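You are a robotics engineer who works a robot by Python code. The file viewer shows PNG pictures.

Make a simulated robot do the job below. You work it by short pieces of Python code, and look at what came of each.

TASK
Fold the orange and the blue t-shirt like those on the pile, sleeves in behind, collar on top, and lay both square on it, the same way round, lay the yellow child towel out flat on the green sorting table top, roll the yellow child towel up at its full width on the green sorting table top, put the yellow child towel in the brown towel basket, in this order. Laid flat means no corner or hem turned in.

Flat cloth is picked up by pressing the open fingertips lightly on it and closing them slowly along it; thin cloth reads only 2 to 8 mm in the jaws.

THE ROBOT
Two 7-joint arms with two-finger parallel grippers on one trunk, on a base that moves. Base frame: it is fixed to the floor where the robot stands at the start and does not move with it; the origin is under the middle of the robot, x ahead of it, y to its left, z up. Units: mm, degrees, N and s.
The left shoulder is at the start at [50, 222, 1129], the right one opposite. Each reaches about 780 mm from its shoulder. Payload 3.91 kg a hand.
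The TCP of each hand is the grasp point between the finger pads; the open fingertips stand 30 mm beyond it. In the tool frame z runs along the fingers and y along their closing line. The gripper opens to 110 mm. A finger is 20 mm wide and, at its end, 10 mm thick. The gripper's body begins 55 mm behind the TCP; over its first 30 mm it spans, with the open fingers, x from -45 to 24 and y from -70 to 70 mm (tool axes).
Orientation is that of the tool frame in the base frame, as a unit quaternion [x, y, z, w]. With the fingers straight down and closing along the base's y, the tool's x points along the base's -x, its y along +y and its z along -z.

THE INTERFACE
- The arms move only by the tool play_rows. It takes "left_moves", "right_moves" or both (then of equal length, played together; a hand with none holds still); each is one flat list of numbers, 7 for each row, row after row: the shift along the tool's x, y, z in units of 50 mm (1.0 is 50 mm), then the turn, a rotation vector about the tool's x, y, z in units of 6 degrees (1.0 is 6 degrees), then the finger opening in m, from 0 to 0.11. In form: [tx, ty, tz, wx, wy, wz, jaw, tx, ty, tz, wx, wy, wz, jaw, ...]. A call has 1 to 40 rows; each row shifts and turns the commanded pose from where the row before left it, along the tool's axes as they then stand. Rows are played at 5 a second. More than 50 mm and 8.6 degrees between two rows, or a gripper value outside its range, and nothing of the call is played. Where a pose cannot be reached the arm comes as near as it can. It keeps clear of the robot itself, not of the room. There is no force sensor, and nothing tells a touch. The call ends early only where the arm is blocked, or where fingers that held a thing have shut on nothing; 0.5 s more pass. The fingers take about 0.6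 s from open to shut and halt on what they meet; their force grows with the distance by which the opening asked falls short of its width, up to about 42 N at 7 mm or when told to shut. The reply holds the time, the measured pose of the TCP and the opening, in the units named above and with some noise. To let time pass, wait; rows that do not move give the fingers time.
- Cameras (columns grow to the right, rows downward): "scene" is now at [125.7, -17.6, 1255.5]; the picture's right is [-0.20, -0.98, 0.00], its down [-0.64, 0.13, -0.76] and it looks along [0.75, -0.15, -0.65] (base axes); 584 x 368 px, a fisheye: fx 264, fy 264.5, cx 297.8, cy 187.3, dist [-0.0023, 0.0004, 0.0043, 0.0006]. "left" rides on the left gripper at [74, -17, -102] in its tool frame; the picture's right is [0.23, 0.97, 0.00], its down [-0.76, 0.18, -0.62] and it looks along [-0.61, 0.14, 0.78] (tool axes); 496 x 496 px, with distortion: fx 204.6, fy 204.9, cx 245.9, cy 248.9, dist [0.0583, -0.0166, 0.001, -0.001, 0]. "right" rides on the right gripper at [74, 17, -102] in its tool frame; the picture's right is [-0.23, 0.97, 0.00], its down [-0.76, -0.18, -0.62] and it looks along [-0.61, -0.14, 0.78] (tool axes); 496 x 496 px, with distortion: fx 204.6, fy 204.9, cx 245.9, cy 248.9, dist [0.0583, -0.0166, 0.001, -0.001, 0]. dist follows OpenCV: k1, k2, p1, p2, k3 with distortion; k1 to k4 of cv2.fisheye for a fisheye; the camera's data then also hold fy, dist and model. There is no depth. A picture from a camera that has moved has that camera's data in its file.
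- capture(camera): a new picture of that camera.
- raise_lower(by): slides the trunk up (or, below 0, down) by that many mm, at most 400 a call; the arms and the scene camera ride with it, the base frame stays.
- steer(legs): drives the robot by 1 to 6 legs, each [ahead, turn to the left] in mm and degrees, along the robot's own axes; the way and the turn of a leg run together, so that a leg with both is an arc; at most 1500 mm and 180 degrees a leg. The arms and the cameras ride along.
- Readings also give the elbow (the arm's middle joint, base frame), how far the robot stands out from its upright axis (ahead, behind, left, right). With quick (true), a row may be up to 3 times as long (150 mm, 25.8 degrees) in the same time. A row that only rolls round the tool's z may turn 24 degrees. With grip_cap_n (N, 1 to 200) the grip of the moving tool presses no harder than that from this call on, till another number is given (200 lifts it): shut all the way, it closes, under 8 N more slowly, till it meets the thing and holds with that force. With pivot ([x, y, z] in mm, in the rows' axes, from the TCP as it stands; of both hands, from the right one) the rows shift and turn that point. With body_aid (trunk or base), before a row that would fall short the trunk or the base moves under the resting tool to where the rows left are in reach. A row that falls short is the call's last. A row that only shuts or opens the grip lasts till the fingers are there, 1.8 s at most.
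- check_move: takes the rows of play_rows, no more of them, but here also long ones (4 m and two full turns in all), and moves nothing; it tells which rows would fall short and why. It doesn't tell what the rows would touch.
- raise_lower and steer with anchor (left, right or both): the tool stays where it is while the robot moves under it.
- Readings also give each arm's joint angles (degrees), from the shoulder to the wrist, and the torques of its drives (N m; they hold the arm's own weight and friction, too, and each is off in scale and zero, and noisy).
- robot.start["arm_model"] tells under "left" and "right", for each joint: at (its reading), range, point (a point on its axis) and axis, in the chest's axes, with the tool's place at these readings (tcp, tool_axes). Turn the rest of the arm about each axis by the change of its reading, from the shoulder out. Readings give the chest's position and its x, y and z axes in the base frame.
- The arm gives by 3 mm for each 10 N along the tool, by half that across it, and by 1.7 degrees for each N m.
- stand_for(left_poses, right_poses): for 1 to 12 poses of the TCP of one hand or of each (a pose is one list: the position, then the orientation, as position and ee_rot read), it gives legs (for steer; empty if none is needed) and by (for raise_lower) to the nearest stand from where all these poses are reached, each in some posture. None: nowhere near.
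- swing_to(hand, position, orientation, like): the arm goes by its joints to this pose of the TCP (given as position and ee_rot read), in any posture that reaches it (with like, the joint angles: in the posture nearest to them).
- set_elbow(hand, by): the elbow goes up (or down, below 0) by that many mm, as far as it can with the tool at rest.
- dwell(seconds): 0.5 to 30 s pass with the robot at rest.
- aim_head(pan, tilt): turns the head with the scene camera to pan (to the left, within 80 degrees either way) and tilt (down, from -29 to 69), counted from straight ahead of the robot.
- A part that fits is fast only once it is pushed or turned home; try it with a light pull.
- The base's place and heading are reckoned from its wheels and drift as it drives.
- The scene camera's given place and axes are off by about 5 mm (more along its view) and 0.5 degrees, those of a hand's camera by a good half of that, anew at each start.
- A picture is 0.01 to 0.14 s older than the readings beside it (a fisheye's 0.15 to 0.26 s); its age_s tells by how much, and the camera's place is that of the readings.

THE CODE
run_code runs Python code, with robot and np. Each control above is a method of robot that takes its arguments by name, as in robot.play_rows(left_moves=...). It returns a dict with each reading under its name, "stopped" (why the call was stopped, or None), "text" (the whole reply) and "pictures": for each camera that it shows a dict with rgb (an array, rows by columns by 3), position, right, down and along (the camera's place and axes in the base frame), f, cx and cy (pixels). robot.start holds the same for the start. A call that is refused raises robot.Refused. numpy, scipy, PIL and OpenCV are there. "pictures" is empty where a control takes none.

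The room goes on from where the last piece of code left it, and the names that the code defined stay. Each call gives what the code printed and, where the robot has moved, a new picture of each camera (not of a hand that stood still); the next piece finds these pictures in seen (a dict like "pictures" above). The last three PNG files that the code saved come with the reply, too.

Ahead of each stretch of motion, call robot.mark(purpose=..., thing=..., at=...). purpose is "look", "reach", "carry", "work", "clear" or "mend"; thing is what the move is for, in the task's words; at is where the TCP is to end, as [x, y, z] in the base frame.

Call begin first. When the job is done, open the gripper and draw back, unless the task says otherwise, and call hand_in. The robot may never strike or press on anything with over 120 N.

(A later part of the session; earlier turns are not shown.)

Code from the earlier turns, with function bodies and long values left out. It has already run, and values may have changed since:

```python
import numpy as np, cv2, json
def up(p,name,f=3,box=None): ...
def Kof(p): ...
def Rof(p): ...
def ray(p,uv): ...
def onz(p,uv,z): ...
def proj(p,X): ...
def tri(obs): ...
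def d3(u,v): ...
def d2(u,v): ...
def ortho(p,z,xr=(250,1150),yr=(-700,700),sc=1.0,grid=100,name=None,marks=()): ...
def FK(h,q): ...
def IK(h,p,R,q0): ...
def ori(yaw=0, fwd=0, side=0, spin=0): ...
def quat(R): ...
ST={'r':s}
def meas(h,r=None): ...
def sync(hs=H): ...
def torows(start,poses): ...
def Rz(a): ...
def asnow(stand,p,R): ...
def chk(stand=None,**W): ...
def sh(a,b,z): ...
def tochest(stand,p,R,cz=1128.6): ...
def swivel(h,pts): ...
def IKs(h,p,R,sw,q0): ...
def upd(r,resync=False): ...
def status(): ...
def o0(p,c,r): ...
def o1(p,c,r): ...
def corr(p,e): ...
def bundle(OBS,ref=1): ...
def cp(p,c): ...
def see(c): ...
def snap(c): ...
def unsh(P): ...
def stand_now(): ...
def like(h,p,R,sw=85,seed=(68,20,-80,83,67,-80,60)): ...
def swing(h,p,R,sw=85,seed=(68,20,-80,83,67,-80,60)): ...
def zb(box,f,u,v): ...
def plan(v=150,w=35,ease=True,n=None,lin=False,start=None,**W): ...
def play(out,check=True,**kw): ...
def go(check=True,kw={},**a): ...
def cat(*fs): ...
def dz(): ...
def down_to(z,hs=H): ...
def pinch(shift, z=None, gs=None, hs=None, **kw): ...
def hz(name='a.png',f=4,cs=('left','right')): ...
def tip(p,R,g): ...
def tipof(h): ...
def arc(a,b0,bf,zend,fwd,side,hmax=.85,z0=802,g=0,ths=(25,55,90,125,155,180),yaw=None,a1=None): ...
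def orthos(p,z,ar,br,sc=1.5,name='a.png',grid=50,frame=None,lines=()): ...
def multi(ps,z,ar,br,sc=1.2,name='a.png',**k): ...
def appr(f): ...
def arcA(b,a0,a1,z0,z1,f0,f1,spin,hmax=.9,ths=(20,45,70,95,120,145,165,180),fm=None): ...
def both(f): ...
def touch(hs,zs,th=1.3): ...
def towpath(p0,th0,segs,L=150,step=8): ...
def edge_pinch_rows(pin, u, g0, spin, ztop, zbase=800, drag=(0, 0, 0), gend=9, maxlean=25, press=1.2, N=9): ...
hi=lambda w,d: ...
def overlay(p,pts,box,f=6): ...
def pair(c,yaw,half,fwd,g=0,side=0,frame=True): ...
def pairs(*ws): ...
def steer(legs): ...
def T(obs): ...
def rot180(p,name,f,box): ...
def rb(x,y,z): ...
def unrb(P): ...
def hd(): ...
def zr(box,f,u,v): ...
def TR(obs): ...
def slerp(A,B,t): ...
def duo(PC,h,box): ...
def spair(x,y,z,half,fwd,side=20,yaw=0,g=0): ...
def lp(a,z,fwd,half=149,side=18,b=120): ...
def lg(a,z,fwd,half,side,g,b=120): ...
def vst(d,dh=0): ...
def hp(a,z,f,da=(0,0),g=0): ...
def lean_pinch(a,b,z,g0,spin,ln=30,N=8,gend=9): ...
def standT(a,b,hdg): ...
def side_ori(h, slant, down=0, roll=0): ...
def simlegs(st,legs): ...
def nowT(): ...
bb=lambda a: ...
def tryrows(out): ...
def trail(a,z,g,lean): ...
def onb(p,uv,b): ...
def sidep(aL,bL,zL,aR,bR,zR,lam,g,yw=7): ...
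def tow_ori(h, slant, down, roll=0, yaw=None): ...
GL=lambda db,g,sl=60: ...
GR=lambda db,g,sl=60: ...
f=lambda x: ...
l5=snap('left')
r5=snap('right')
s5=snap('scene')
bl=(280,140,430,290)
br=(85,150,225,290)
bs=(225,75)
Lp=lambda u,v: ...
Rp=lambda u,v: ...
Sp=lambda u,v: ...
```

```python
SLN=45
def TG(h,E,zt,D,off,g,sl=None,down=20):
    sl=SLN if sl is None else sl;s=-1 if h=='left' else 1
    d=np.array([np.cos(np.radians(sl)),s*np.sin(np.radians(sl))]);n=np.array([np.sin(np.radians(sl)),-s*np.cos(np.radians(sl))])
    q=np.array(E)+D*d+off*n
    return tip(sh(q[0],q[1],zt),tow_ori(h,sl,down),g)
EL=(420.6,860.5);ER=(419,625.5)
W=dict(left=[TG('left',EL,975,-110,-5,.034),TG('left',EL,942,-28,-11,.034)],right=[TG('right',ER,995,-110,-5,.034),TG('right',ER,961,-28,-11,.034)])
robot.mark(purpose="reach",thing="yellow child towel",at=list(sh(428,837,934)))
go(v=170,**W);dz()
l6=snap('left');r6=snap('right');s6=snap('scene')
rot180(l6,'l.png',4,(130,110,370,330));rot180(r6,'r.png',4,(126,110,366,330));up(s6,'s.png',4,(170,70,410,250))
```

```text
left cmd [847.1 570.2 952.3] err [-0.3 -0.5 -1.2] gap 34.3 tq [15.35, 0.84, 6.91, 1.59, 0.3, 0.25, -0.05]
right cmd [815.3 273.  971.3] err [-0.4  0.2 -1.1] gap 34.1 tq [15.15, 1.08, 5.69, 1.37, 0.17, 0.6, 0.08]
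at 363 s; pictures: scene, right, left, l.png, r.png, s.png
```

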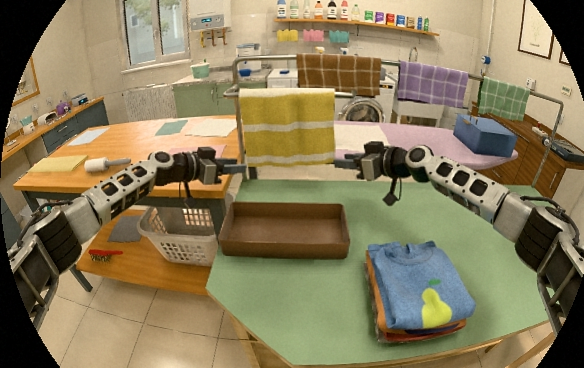

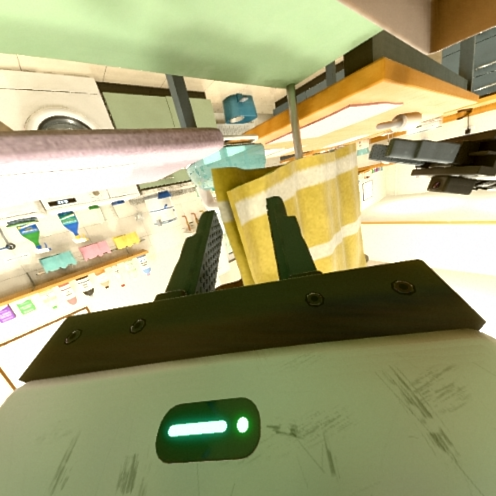

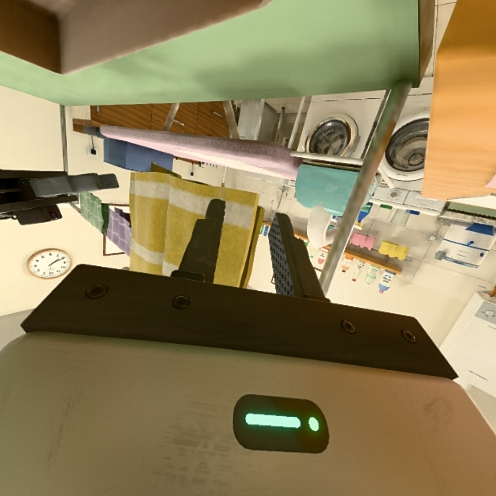

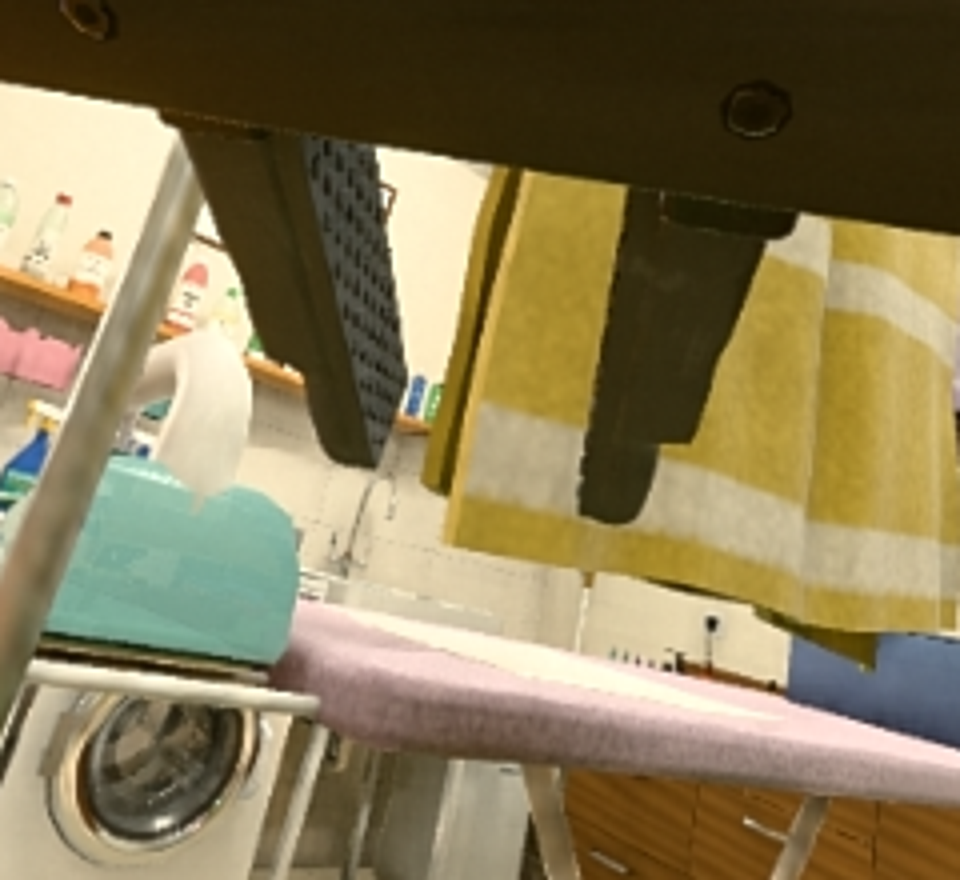

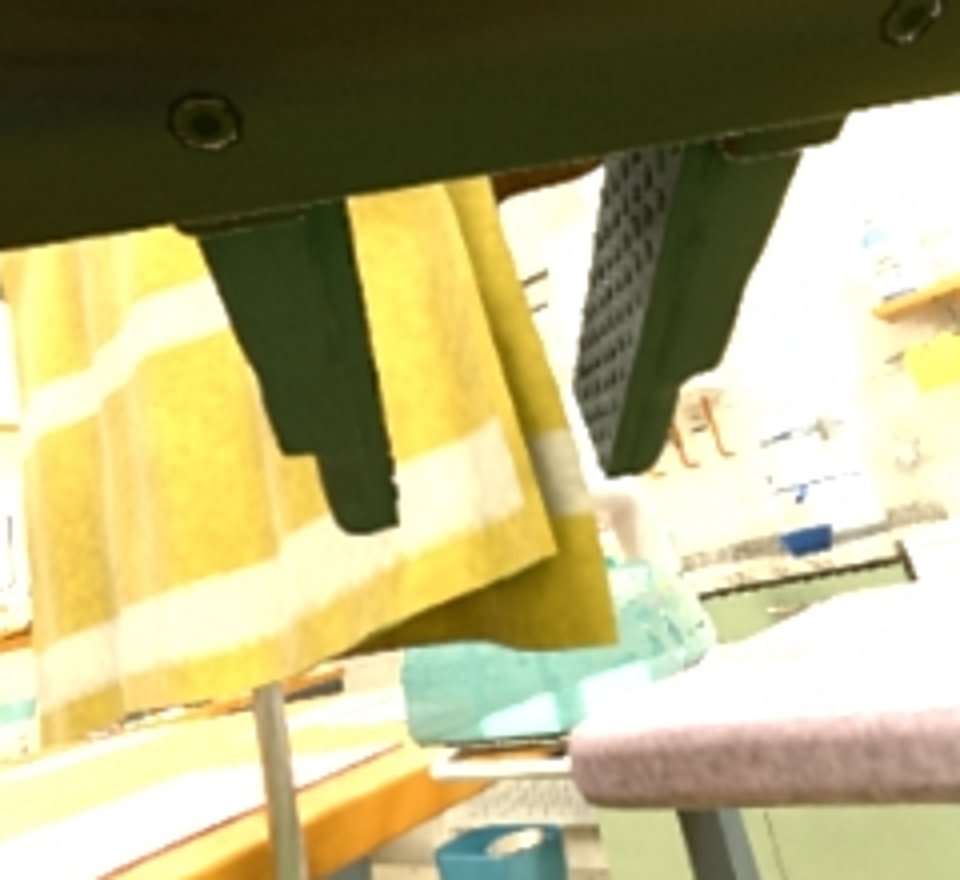

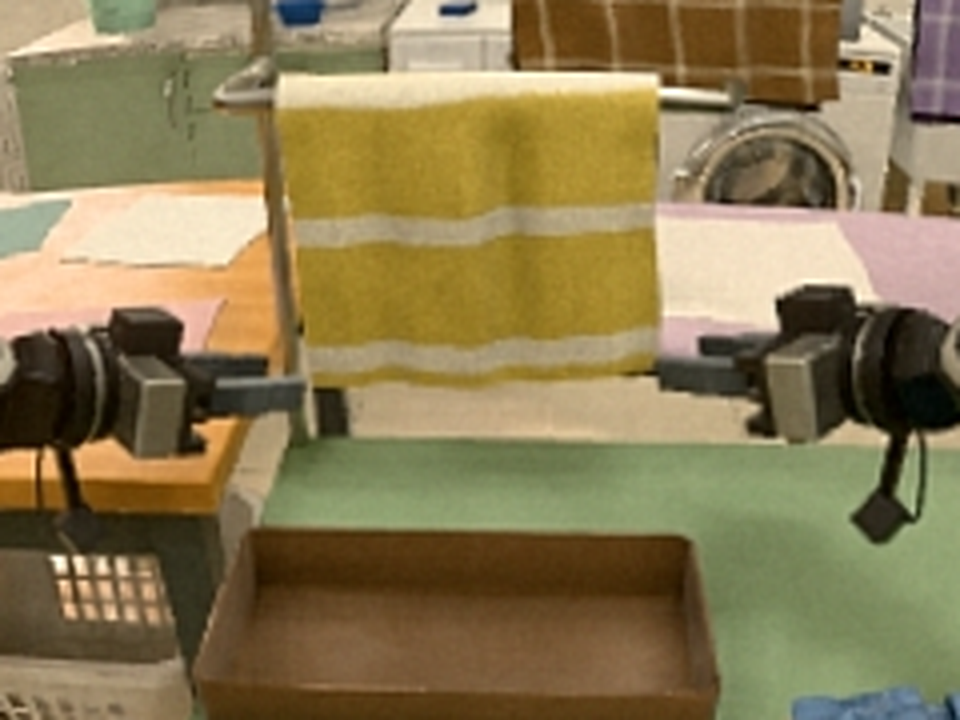

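```python
bl6=(130,110,370,330);br6=(126,110,366,330)
L6=lambda u,v:(l6,zr(bl6,4,u,v));R6=lambda u,v:(r6,zr(br6,4,u,v))
print('FL',T([L6(445,542),R6(42,748)]),T([L6(445,542),R6(42,748),Rp(247,866),Lp(136,798)]),T([L6(445,542),Rp(247,866),Sp(186,733)]))
print('FR',T([R6(556,552),L6(955,628)]),T([R6(556,552),L6(955,628),Lp(870,808),Rp(857,748)]))
print('BR',T([R6(618,641),L6(875,668)]),T([R6(618,641),L6(875,668),Lp(796,853)]))
print('BL',T([L6(424,484),Lp(150,732)]))
def ona(p,uv,a):
    o=unsh(p['position']);q=unsh(onz(p,uv,o[2]+50)) ;t=(a-o[0])/(q[0]-o[0]);return (o+t*(q-o)).round(1)
print([ona(*L6(424,484),a) for a in (430,440,450)],[ona(*L6(445,542),a) for a in (417,421,425)])
print([ona(*R6(556,552),a) for a in (415,419,423)])
```

```text
FL (array([414.7, 862.3, 922.4]), [3.3, 3.3]) (array([416.8, 860.7, 922.2]), [3.6, 4.0, 4.1, 2.9]) (array([418.4, 859. , 922.4]), [3.6, 3.3, 0.4])
FR (array([416.6, 625.4, 942.5]), [3.3, 3.3]) (array([417.4, 625.5, 942.2]), [3.0, 3.8, 3.5, 3.9])
BR (array([440.9, 631.7, 921.9]), [3.7, 3.7]) (array([442.1, 633.2, 922.3]), [4.3, 3.6, 1.9])
BL (array([432.3, 859.9, 938.4]), [0.9, 0.9])
[array([430. , 860.8, 937.4]), array([440. , 854. , 938.7]), array([450. , 847.3, 939.9])] [array([417. , 860.8, 925.8]), array([421. , 857.9, 926. ]), array([425. , 855. , 926.3])]
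[array([415. , 623.9, 939.1]), array([419. , 626.7, 939.2]), array([423. , 629.6, 939.3])]
at 363 s; pictures: none, as the robot has not moved
```

```python
EL=(417,860.8);ER=(417,625.3)
W=dict(left=[TG('left',EL,939,-8,-13,.034),TG('left',EL,937,7,-15,.034),TG('left',EL,936,25,-19,.034)],right=[TG('right',ER,956,-8,-13,.034),TG('right',ER,953,7,-14,.034),TG('right',ER,951,25,-18,.034)])
go(v=45,**W);dz()
l7=snap('left');r7=snap('right');s7=snap('scene')
rot180(l7,'l.png',4,(130,110,370,330));rot180(r7,'r.png',4,(126,110,366,330));up(s7,'s.png',4,(170,70,410,250))
```

```text
left cmd [870.8 524.7 946.3] err [-0.4 -0.5 -0.7] gap 34.3 tq [16.81, 1.22, 4.69, 2.57, 0.28, 0.35, 0.07]
right cmd [849.9 311.9 961.3] err [-0.6  0.5 -0.9] gap 34.1 tq [16.13, 0.72, 4.83, 1.83, 0.29, 0.52, 0.05]
at 365 s; pictures: scene, right, left, l.png, r.png, s.png
```

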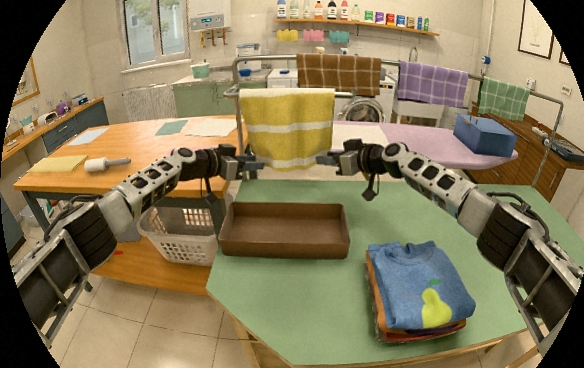

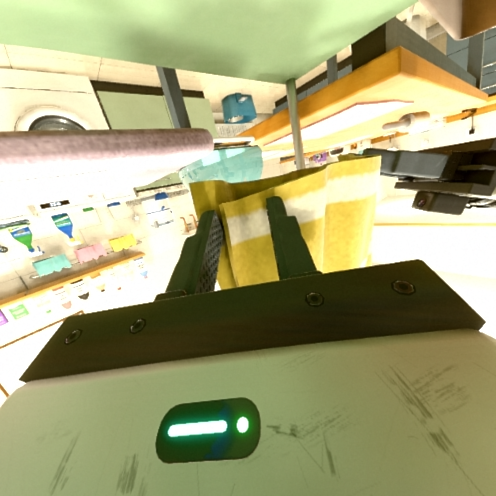

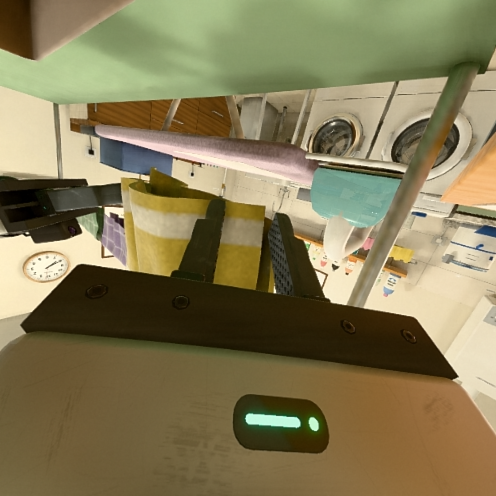

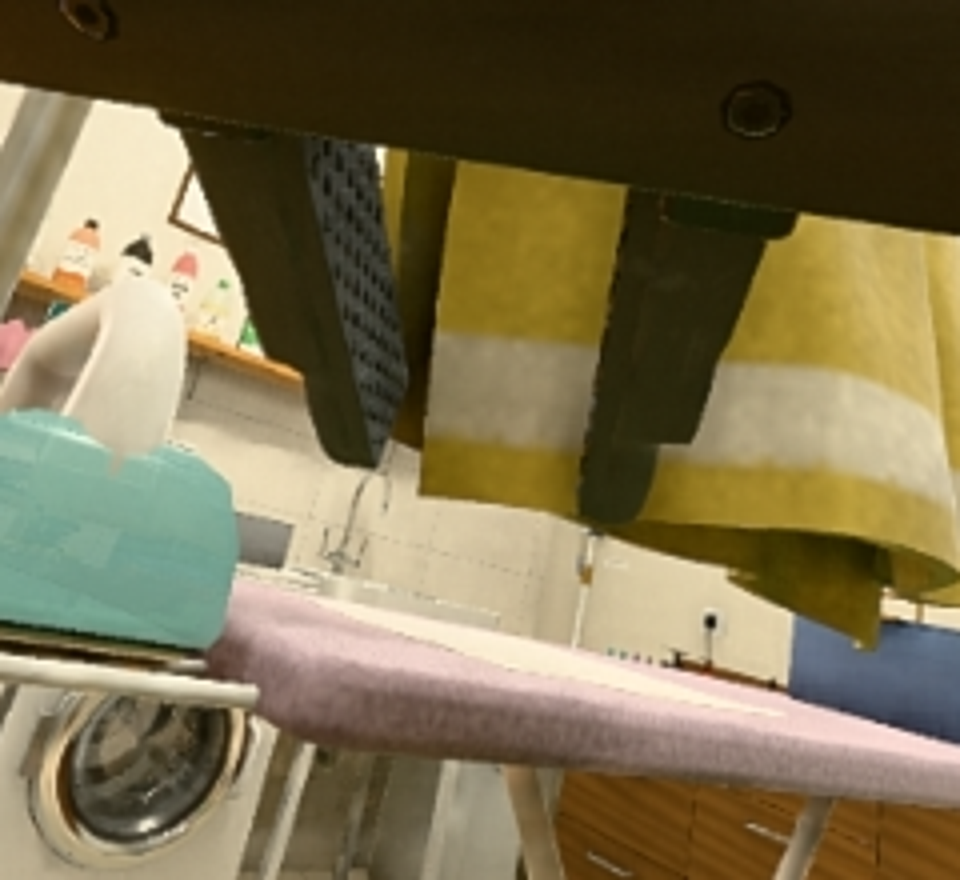

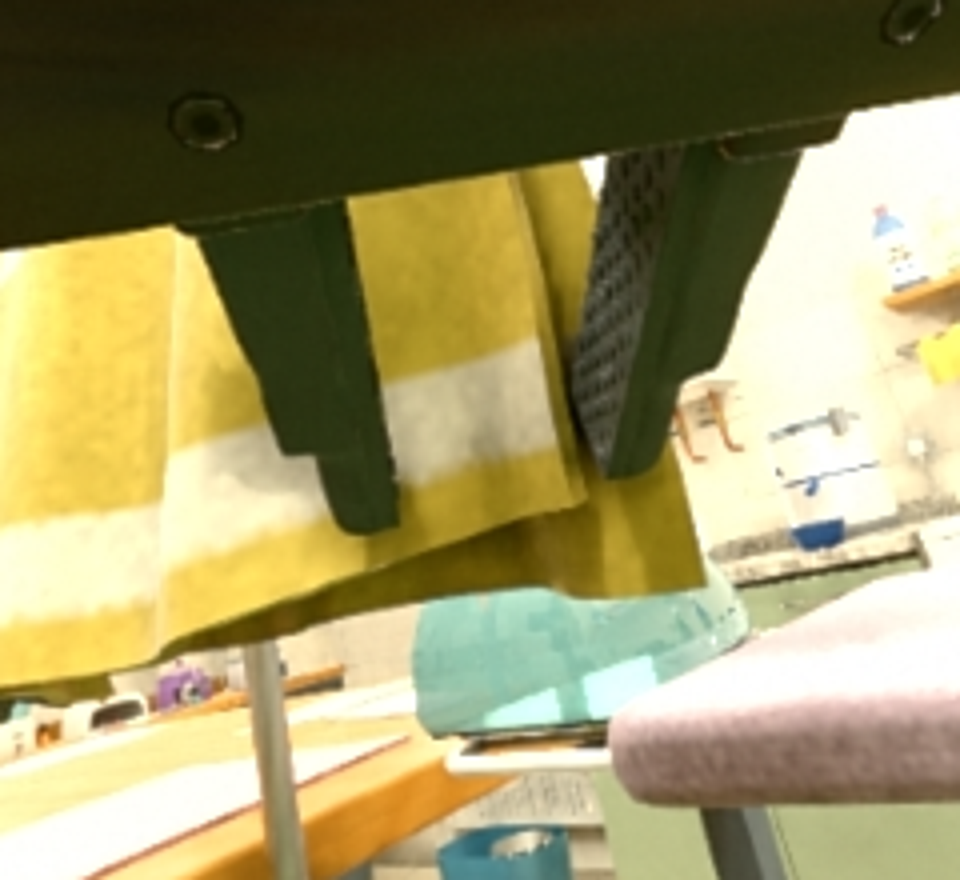

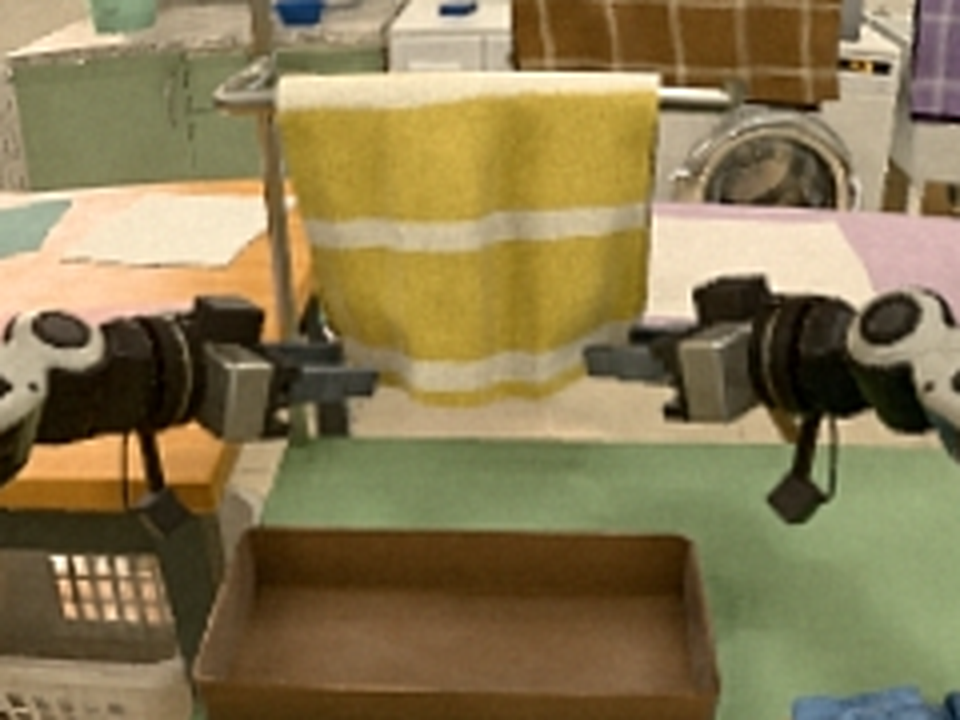

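```python
rot180(l7,'l.png',8,(50,150,190,250));rot180(r7,'r.png',8,(320,130,460,230));up(s7,'s.png',9,(225,125,355,190))
```

```text
at 365 s; pictures: l.png, r.png, s.png
```

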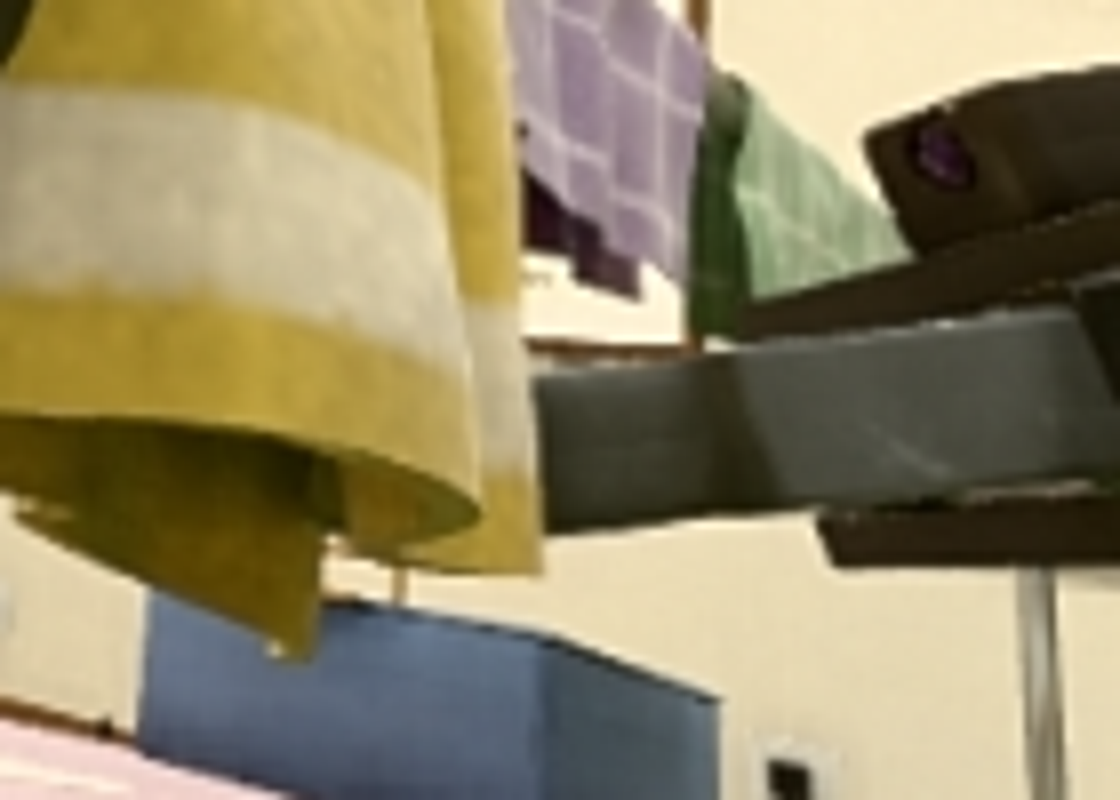

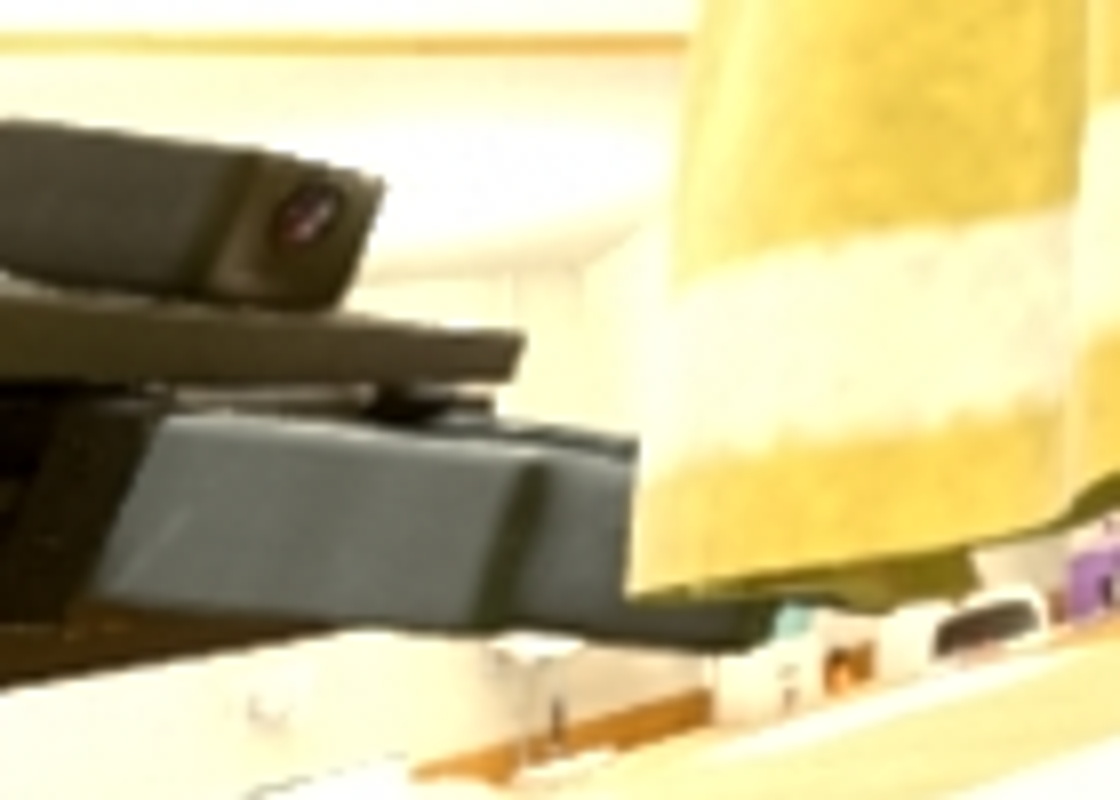

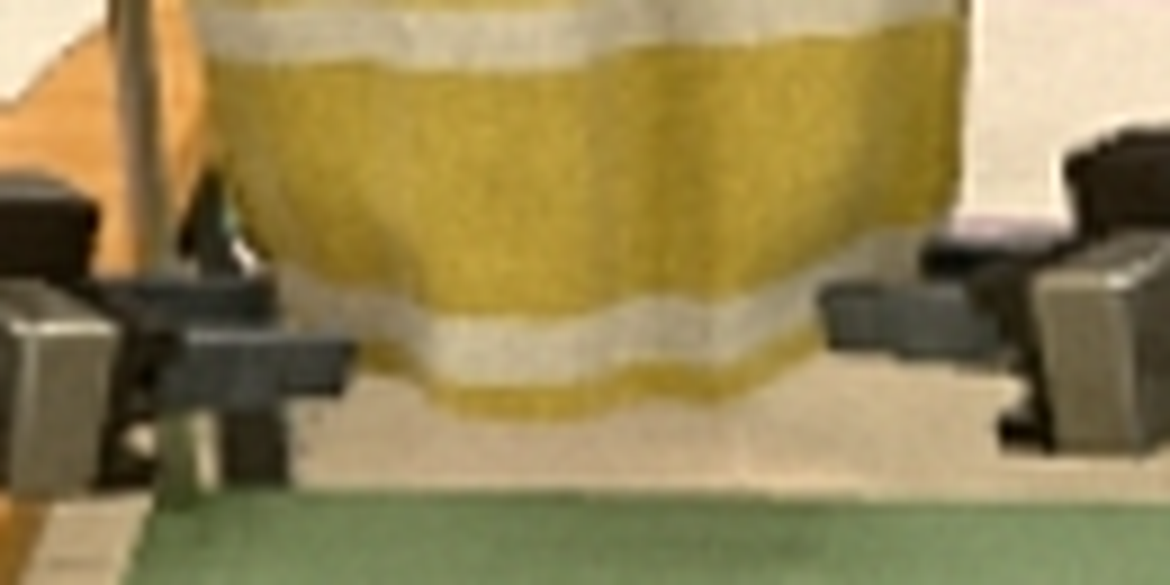

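```python
robot.mark(purpose="mend",thing="yellow child towel",at=list(sh(400,868,936)))
W=dict(left=[TG('left',EL,936,3,-14,.036),TG('left',EL,936,-15,-10,.038)],right=[TG('right',ER,951,3,-14,.036),TG('right',ER,951,-15,-10,.038)])
go(v=55,**W);dz()
import time;time.sleep(1.0)
l8=snap('left');r8=snap('right');s8=snap('scene')
rot180(l8,'l.png',4,(110,110,370,330));rot180(r8,'r.png',4,(126,110,386,330));up(s8,'s.png',4,(170,70,410,250))
```

```text
left cmd [852.5 561.4 946.3] err [-0.3 -0.3 -0.4] gap 37.2 tq [16.22, 1.3, 6.27, 1.87, 0.28, 0.24, 0.01]
right cmd [824.  280.4 961.3] err [-0.9 -0.1 -0.8] gap 37.0 tq [14.82, 0.61, 5.96, 0.9, 0.32, 0.48, -0.03]
at 367 s; pictures: scene, right, left, l.png, r.png, s.png
```

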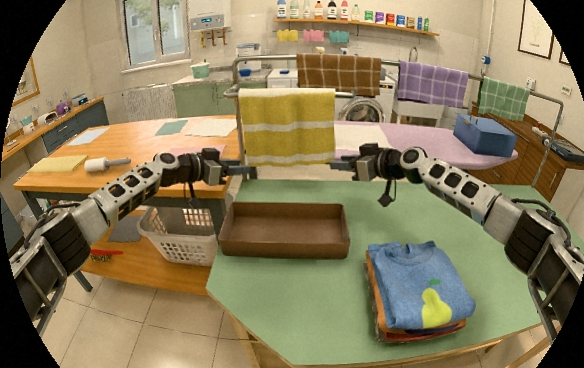

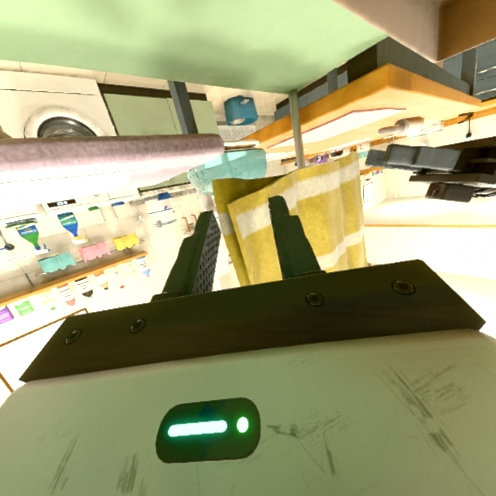

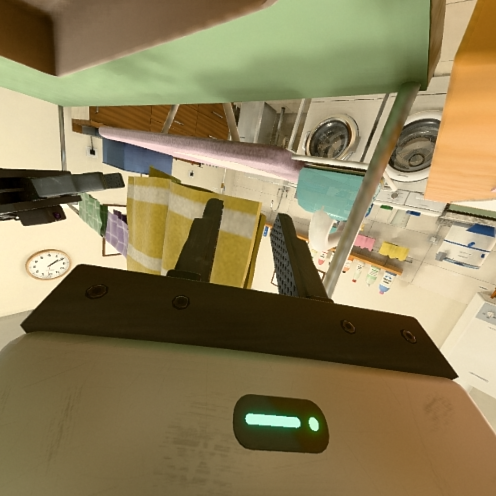

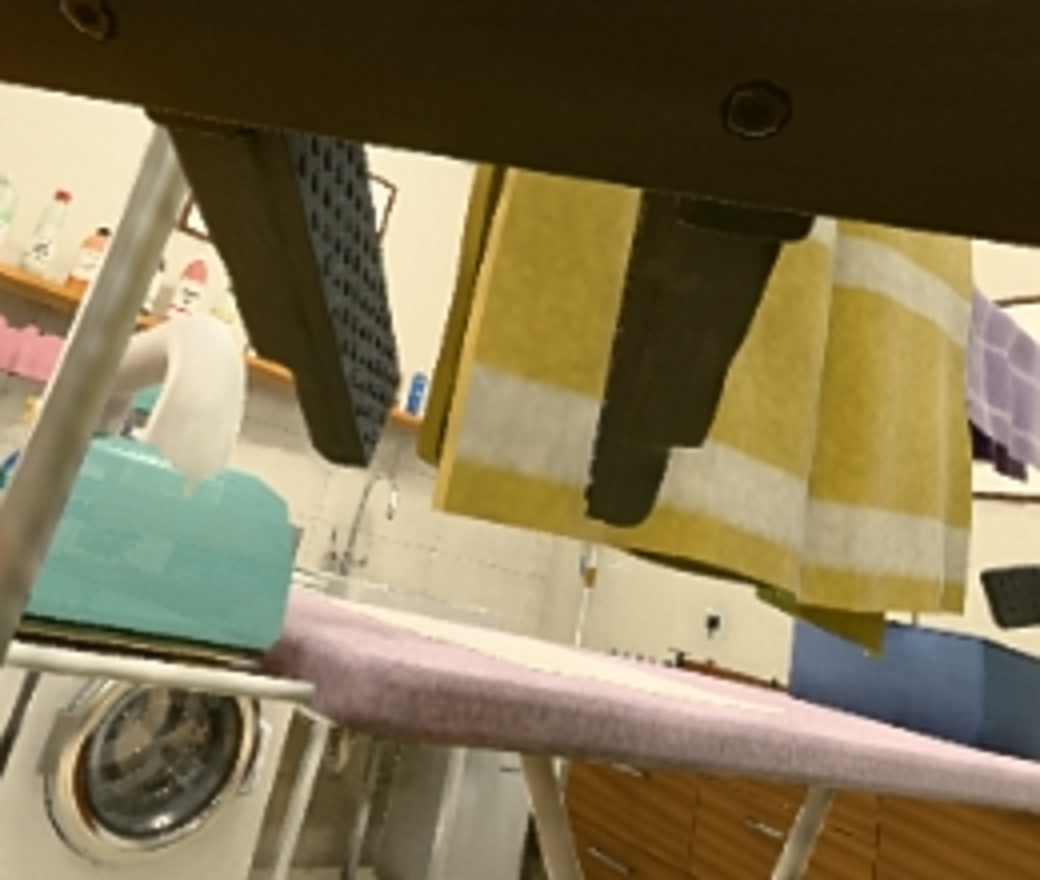

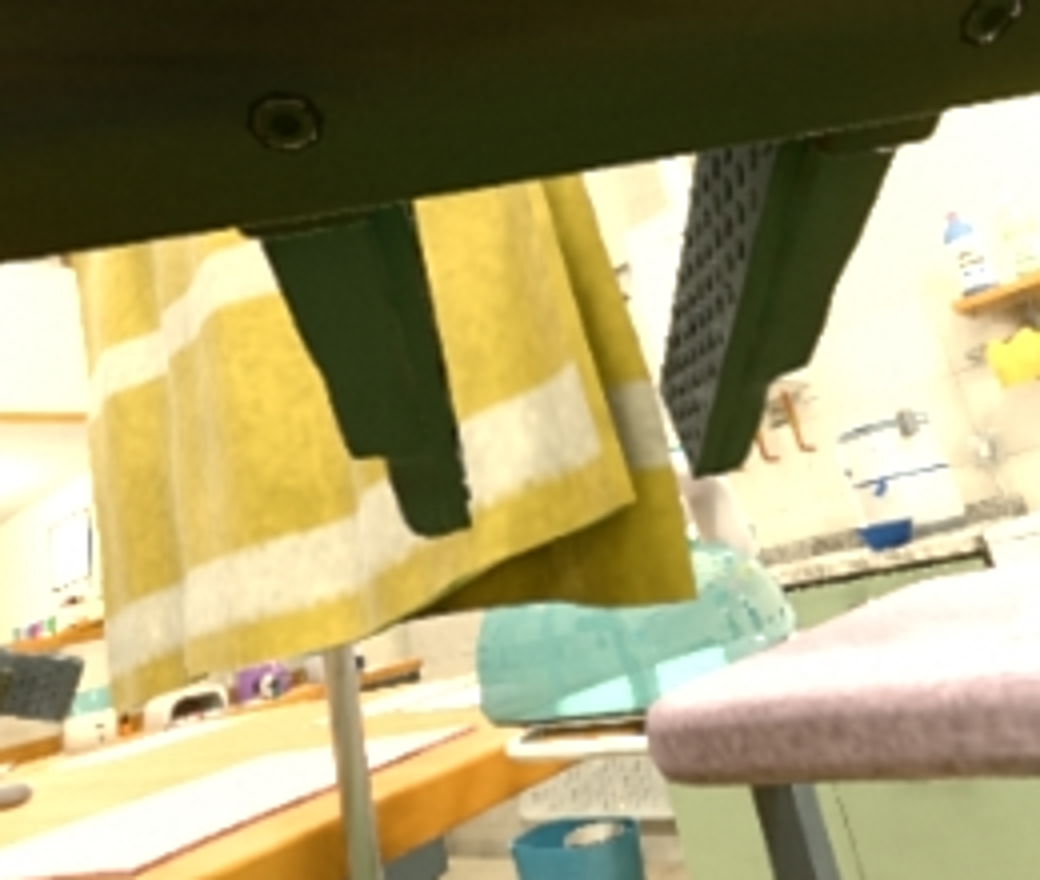

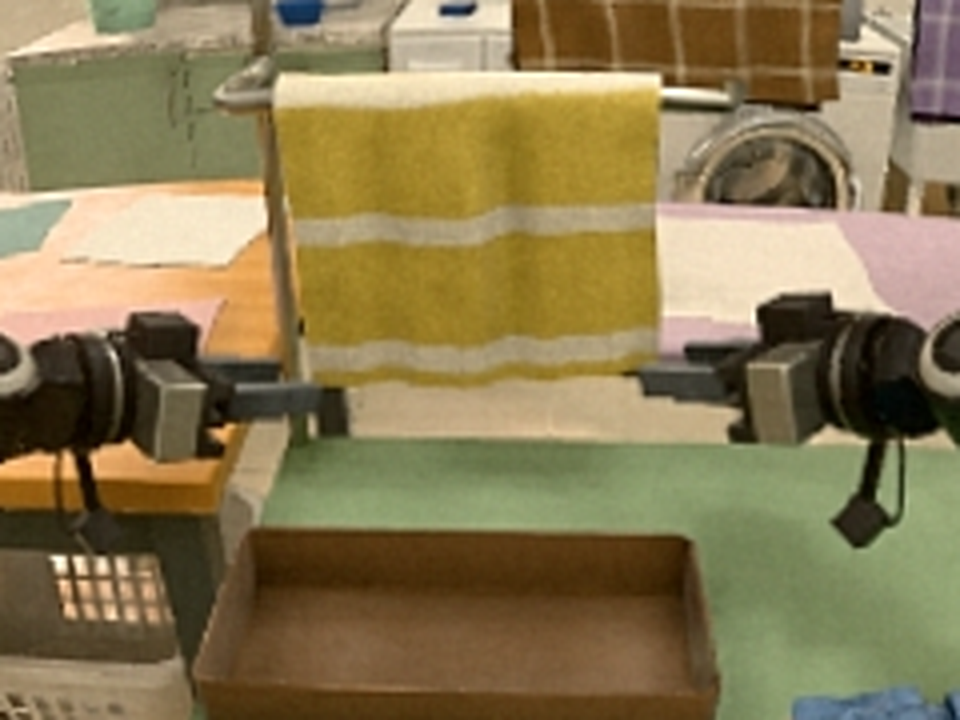

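```python
bl8=(110,110,370,330);br8=(126,110,386,330)
L8=lambda u,v:(l8,zr(bl8,4,u,v));R8=lambda u,v:(r8,zr(br8,4,u,v))
def intool(h,X):
    p,R=meas(h)[:2];return (R.T@(X-p)).round(1)
def unzr(box,f,uv): return ((box[2]-uv[0]-.5)*f-.5).round(0),((box[3]-uv[1]-.5)*f-.5).round(0)
for h,p,b in (('left',l8,bl8),('right',r8,br8)):
    P,R=meas(h)[:2];g=ST['r'][h+'_finger_gap']
    for y in (-g/2,g/2):
        print(h,y,[unzr(b,4,proj(p,np.array([P+R@np.array([x,y,30])]))[0]) for x in (10,-10)])
for n,ob in dict(FL=[L8(435,508),R8(116,712)],FR=[R8(636,499),L8(962,613)],BR=[R8(696,596),L8(880,655)]).items():
    X,e=tri(ob);print(n,unsh(X).round(1),e,intool('left' if n[1]=='L' else 'right',X))
for n,uv in dict(corner=(435,508),st_lo=(447,450),st_hi=(462,368),back=(418,455)).items(): print('L',n,[(a,intool('left',sh(*ona(*L8(*uv),a)))) for a in ((413,417,421) if n!='back' else (428,435,442))])
for n,uv in dict(corner=(636,499),st_lo=(620,448),st_hi=(598,368),back=(675,465)).items(): print('R',n,[(a,intool('right',sh(*ona(*R8(*uv),a)))) for a in ((413,417,421) if n!='back' else (436,441,446))])
```

```text
left -18.6 [(np.float64(584.0), np.float64(530.0)), (np.float64(602.0), np.float64(433.0))]
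left 18.6 [(np.float64(381.0), np.float64(484.0)), (np.float64(414.0), np.float64(394.0))]
right -18.5 [(np.float64(691.0), np.float64(467.0)), (np.float64(657.0), np.float64(376.0))]
right 18.5 [(np.float64(485.0), np.float64(512.0)), (np.float64(467.0), np.float64(414.0))]
FL [417.3 861.5 922.6] [3.2, 3.2] [ 7.3 11.1 48.3]
FR [417.5 625.5 942.1] [3.3, 3.3] [  1.9 -10.8  48. ]
BR [441.5 632.6 921.4] [3.5, 3.5] [ 13.7 -22.9  75.8]
L corner [(413, array([ 6.4, 10.2, 42.5])), (417, array([ 4.4, 11. , 46.8])), (421, array([ 2.4, 11.9, 51.2]))]
L st_lo [(413, array([-4.1, 10.5, 38.3])), (417, array([-6.4, 11.4, 42.6])), (421, array([-8.8, 12.2, 46.8]))]
L st_hi [(413, array([-19.6,  11.4,  31.8])), (417, array([-22.3,  12.3,  35.8])), (421, array([-25.1,  13.1,  39.9]))]
L back [(428, array([-8.2, 18.7, 50.6])), (435, array([-12. ,  20.5,  57.9])), (442, array([-15.9,  22.2,  65.2]))]
R corner [(413, array([  7.3, -10.1,  44. ])), (417, array([  5.3, -11. ,  48.3])), (421, array([  3.4, -11.9,  52.7]))]
R st_lo [(413, array([-2.4, -9.5, 41. ])), (417, array([ -4.7, -10.4,  45.3])), (421, array([ -7. , -11.3,  49.5]))]
R st_hi [(413, array([-18.3,  -9.1,  35.6])), (417, array([-21. , -10. ,  39.7])), (421, array([-23.7, -10.9,  43.8]))]
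R back [(436, array([ -5.5, -23.8,  59.3])), (441, array([ -8. , -25.2,  64.5])), (446, array([-10.5, -26.6,  69.6]))]
at 367 s; pictures: none, as the robot has not moved
```

```python
robot.mark(purpose="reach",thing="yellow child towel",at=list(sh(426,836,936)))
W=dict(left=[TG('left',EL,936,8,-11,.038),TG('left',EL,936,24,-12,.038)],right=[TG('right',ER,952,8,-10,.038),TG('right',ER,952,24,-11.5,.038)])
go(v=40,**W);dz()
l9=snap('left');r9=snap('right');s9=snap('scene')
rot180(l9,'l.png',4,(110,110,370,330));rot180(r9,'r.png',4,(126,110,386,330));up(s9,'s.png',4,(170,70,410,250))
```

```text
left cmd [875.6 529.9 946.3] err [-0.5 -0.  -0.2] gap 37.2 tq [16.87, 1.27, 4.27, 2.9, 0.28, 0.34, 0.06]
right cmd [853.2 306.2 962.3] err [-0.6  0.5 -0.3] gap 37.0 tq [16.21, 0.91, 4.53, 2.11, 0.3, 0.54, 0.07]
at 369 s; pictures: scene, right, left, l.png, r.png, s.png
```

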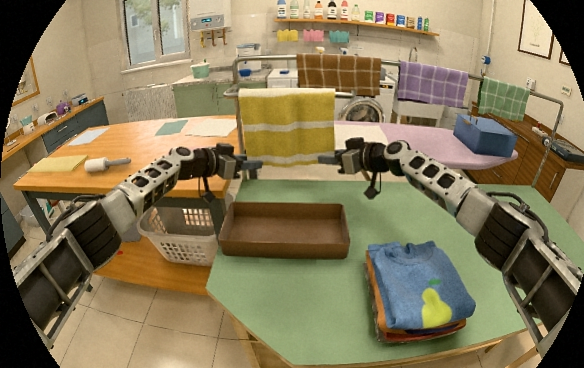

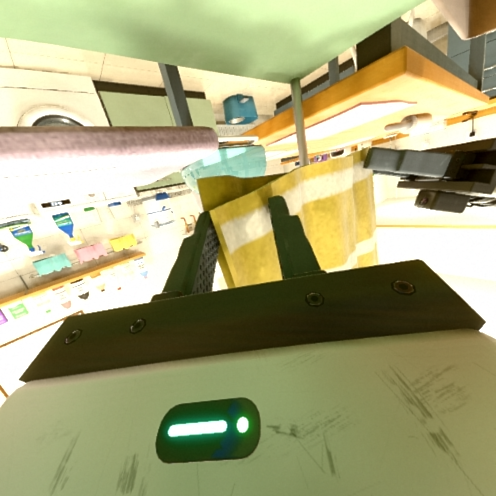

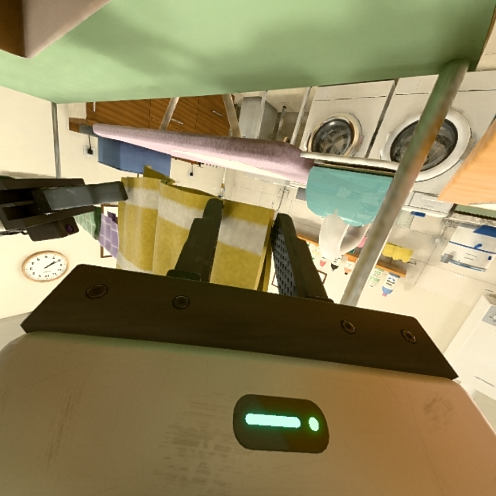

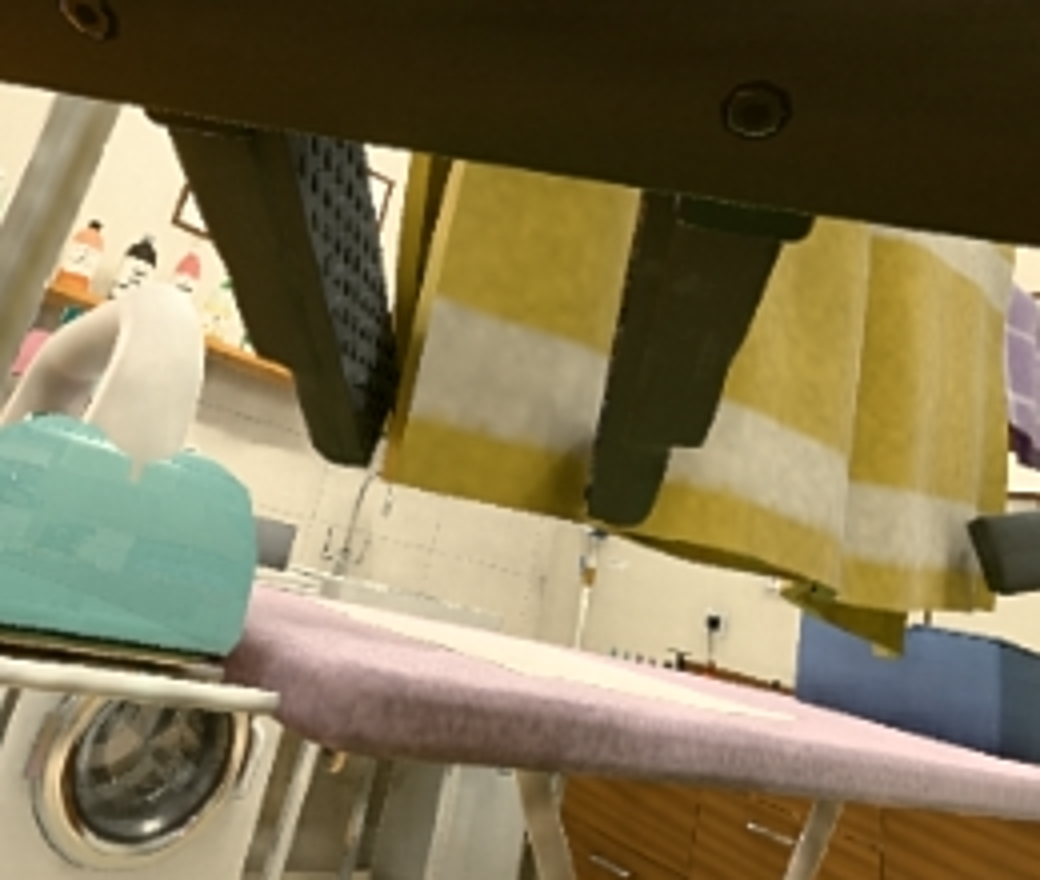

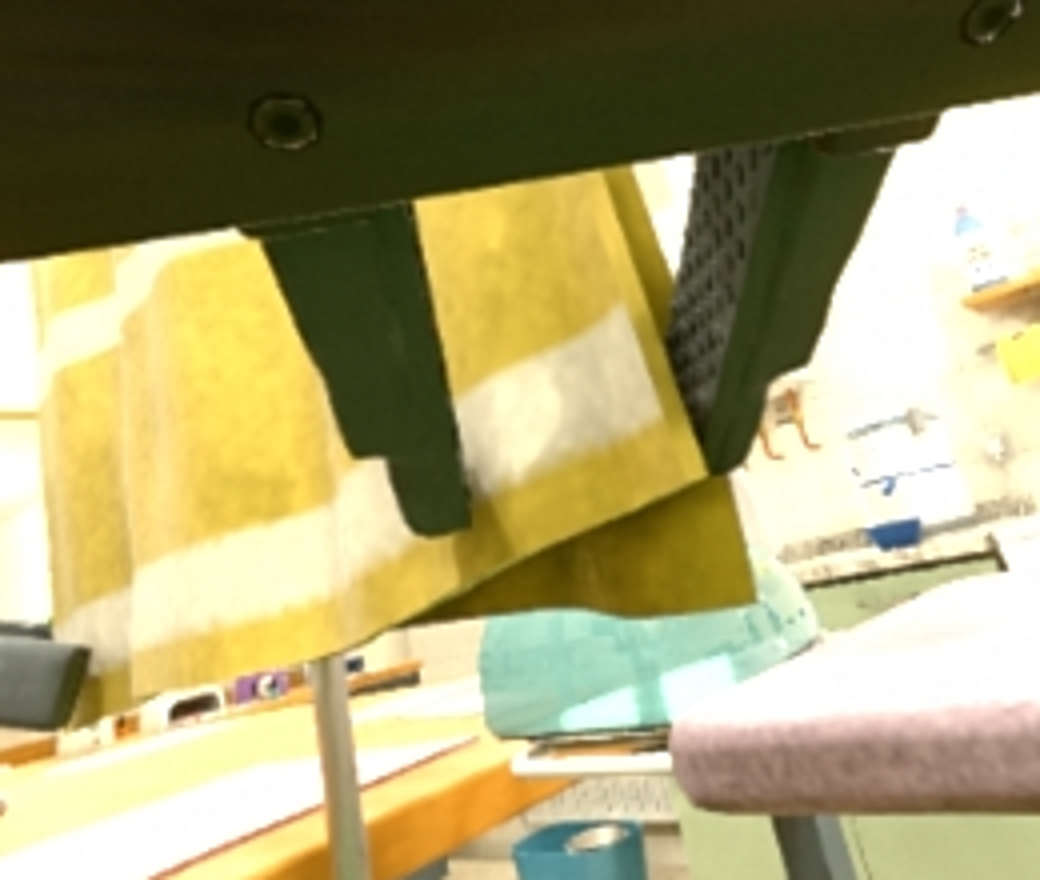

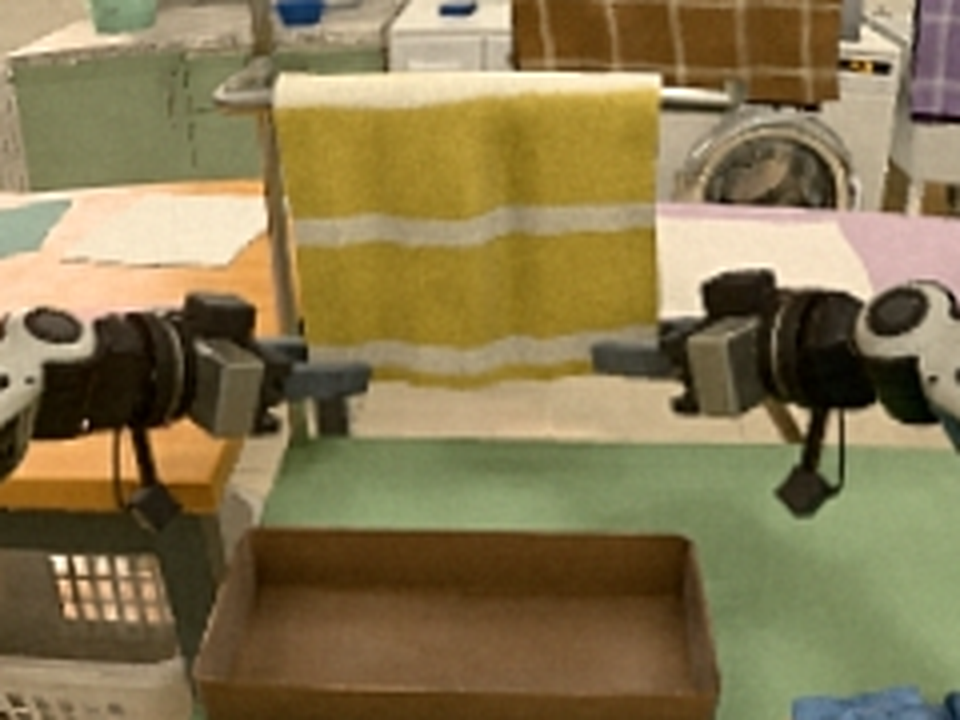

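```python
W=dict(left=[TG('left',EL,936,24,-9,.006),TG('left',EL,936,24,-9,0)],right=[TG('right',ER,952,24,-8,.006),TG('right',ER,952,24,-8,0)])
go(n=5,ease=False,**W);go(n=1,left=W['left'][1:],right=W['right'][1:]);dz()
l9=snap('left');r9=snap('right');s9=snap('scene')
rot180(l9,'l.png',4,(110,110,370,330));rot180(r9,'r.png',4,(126,110,386,330));up(s9,'s.png',4,(170,70,410,250))
```

```text
left cmd [877.9 531.8 946.3] err [-0.5 -0.4 -0.4] gap 3.1 tq [16.53, 0.1, 4.21, 2.61, 0.33, 0.2, 0.02]
right cmd [855.5 303.5 962.3] err [-0.5 -0.1 -0.6] gap 2.9 tq [15.71, 0.1, 4.67, 2.01, 0.41, 0.42, 0.01]
at 372 s; pictures: scene, right, left, l.png, r.png, s.png
```

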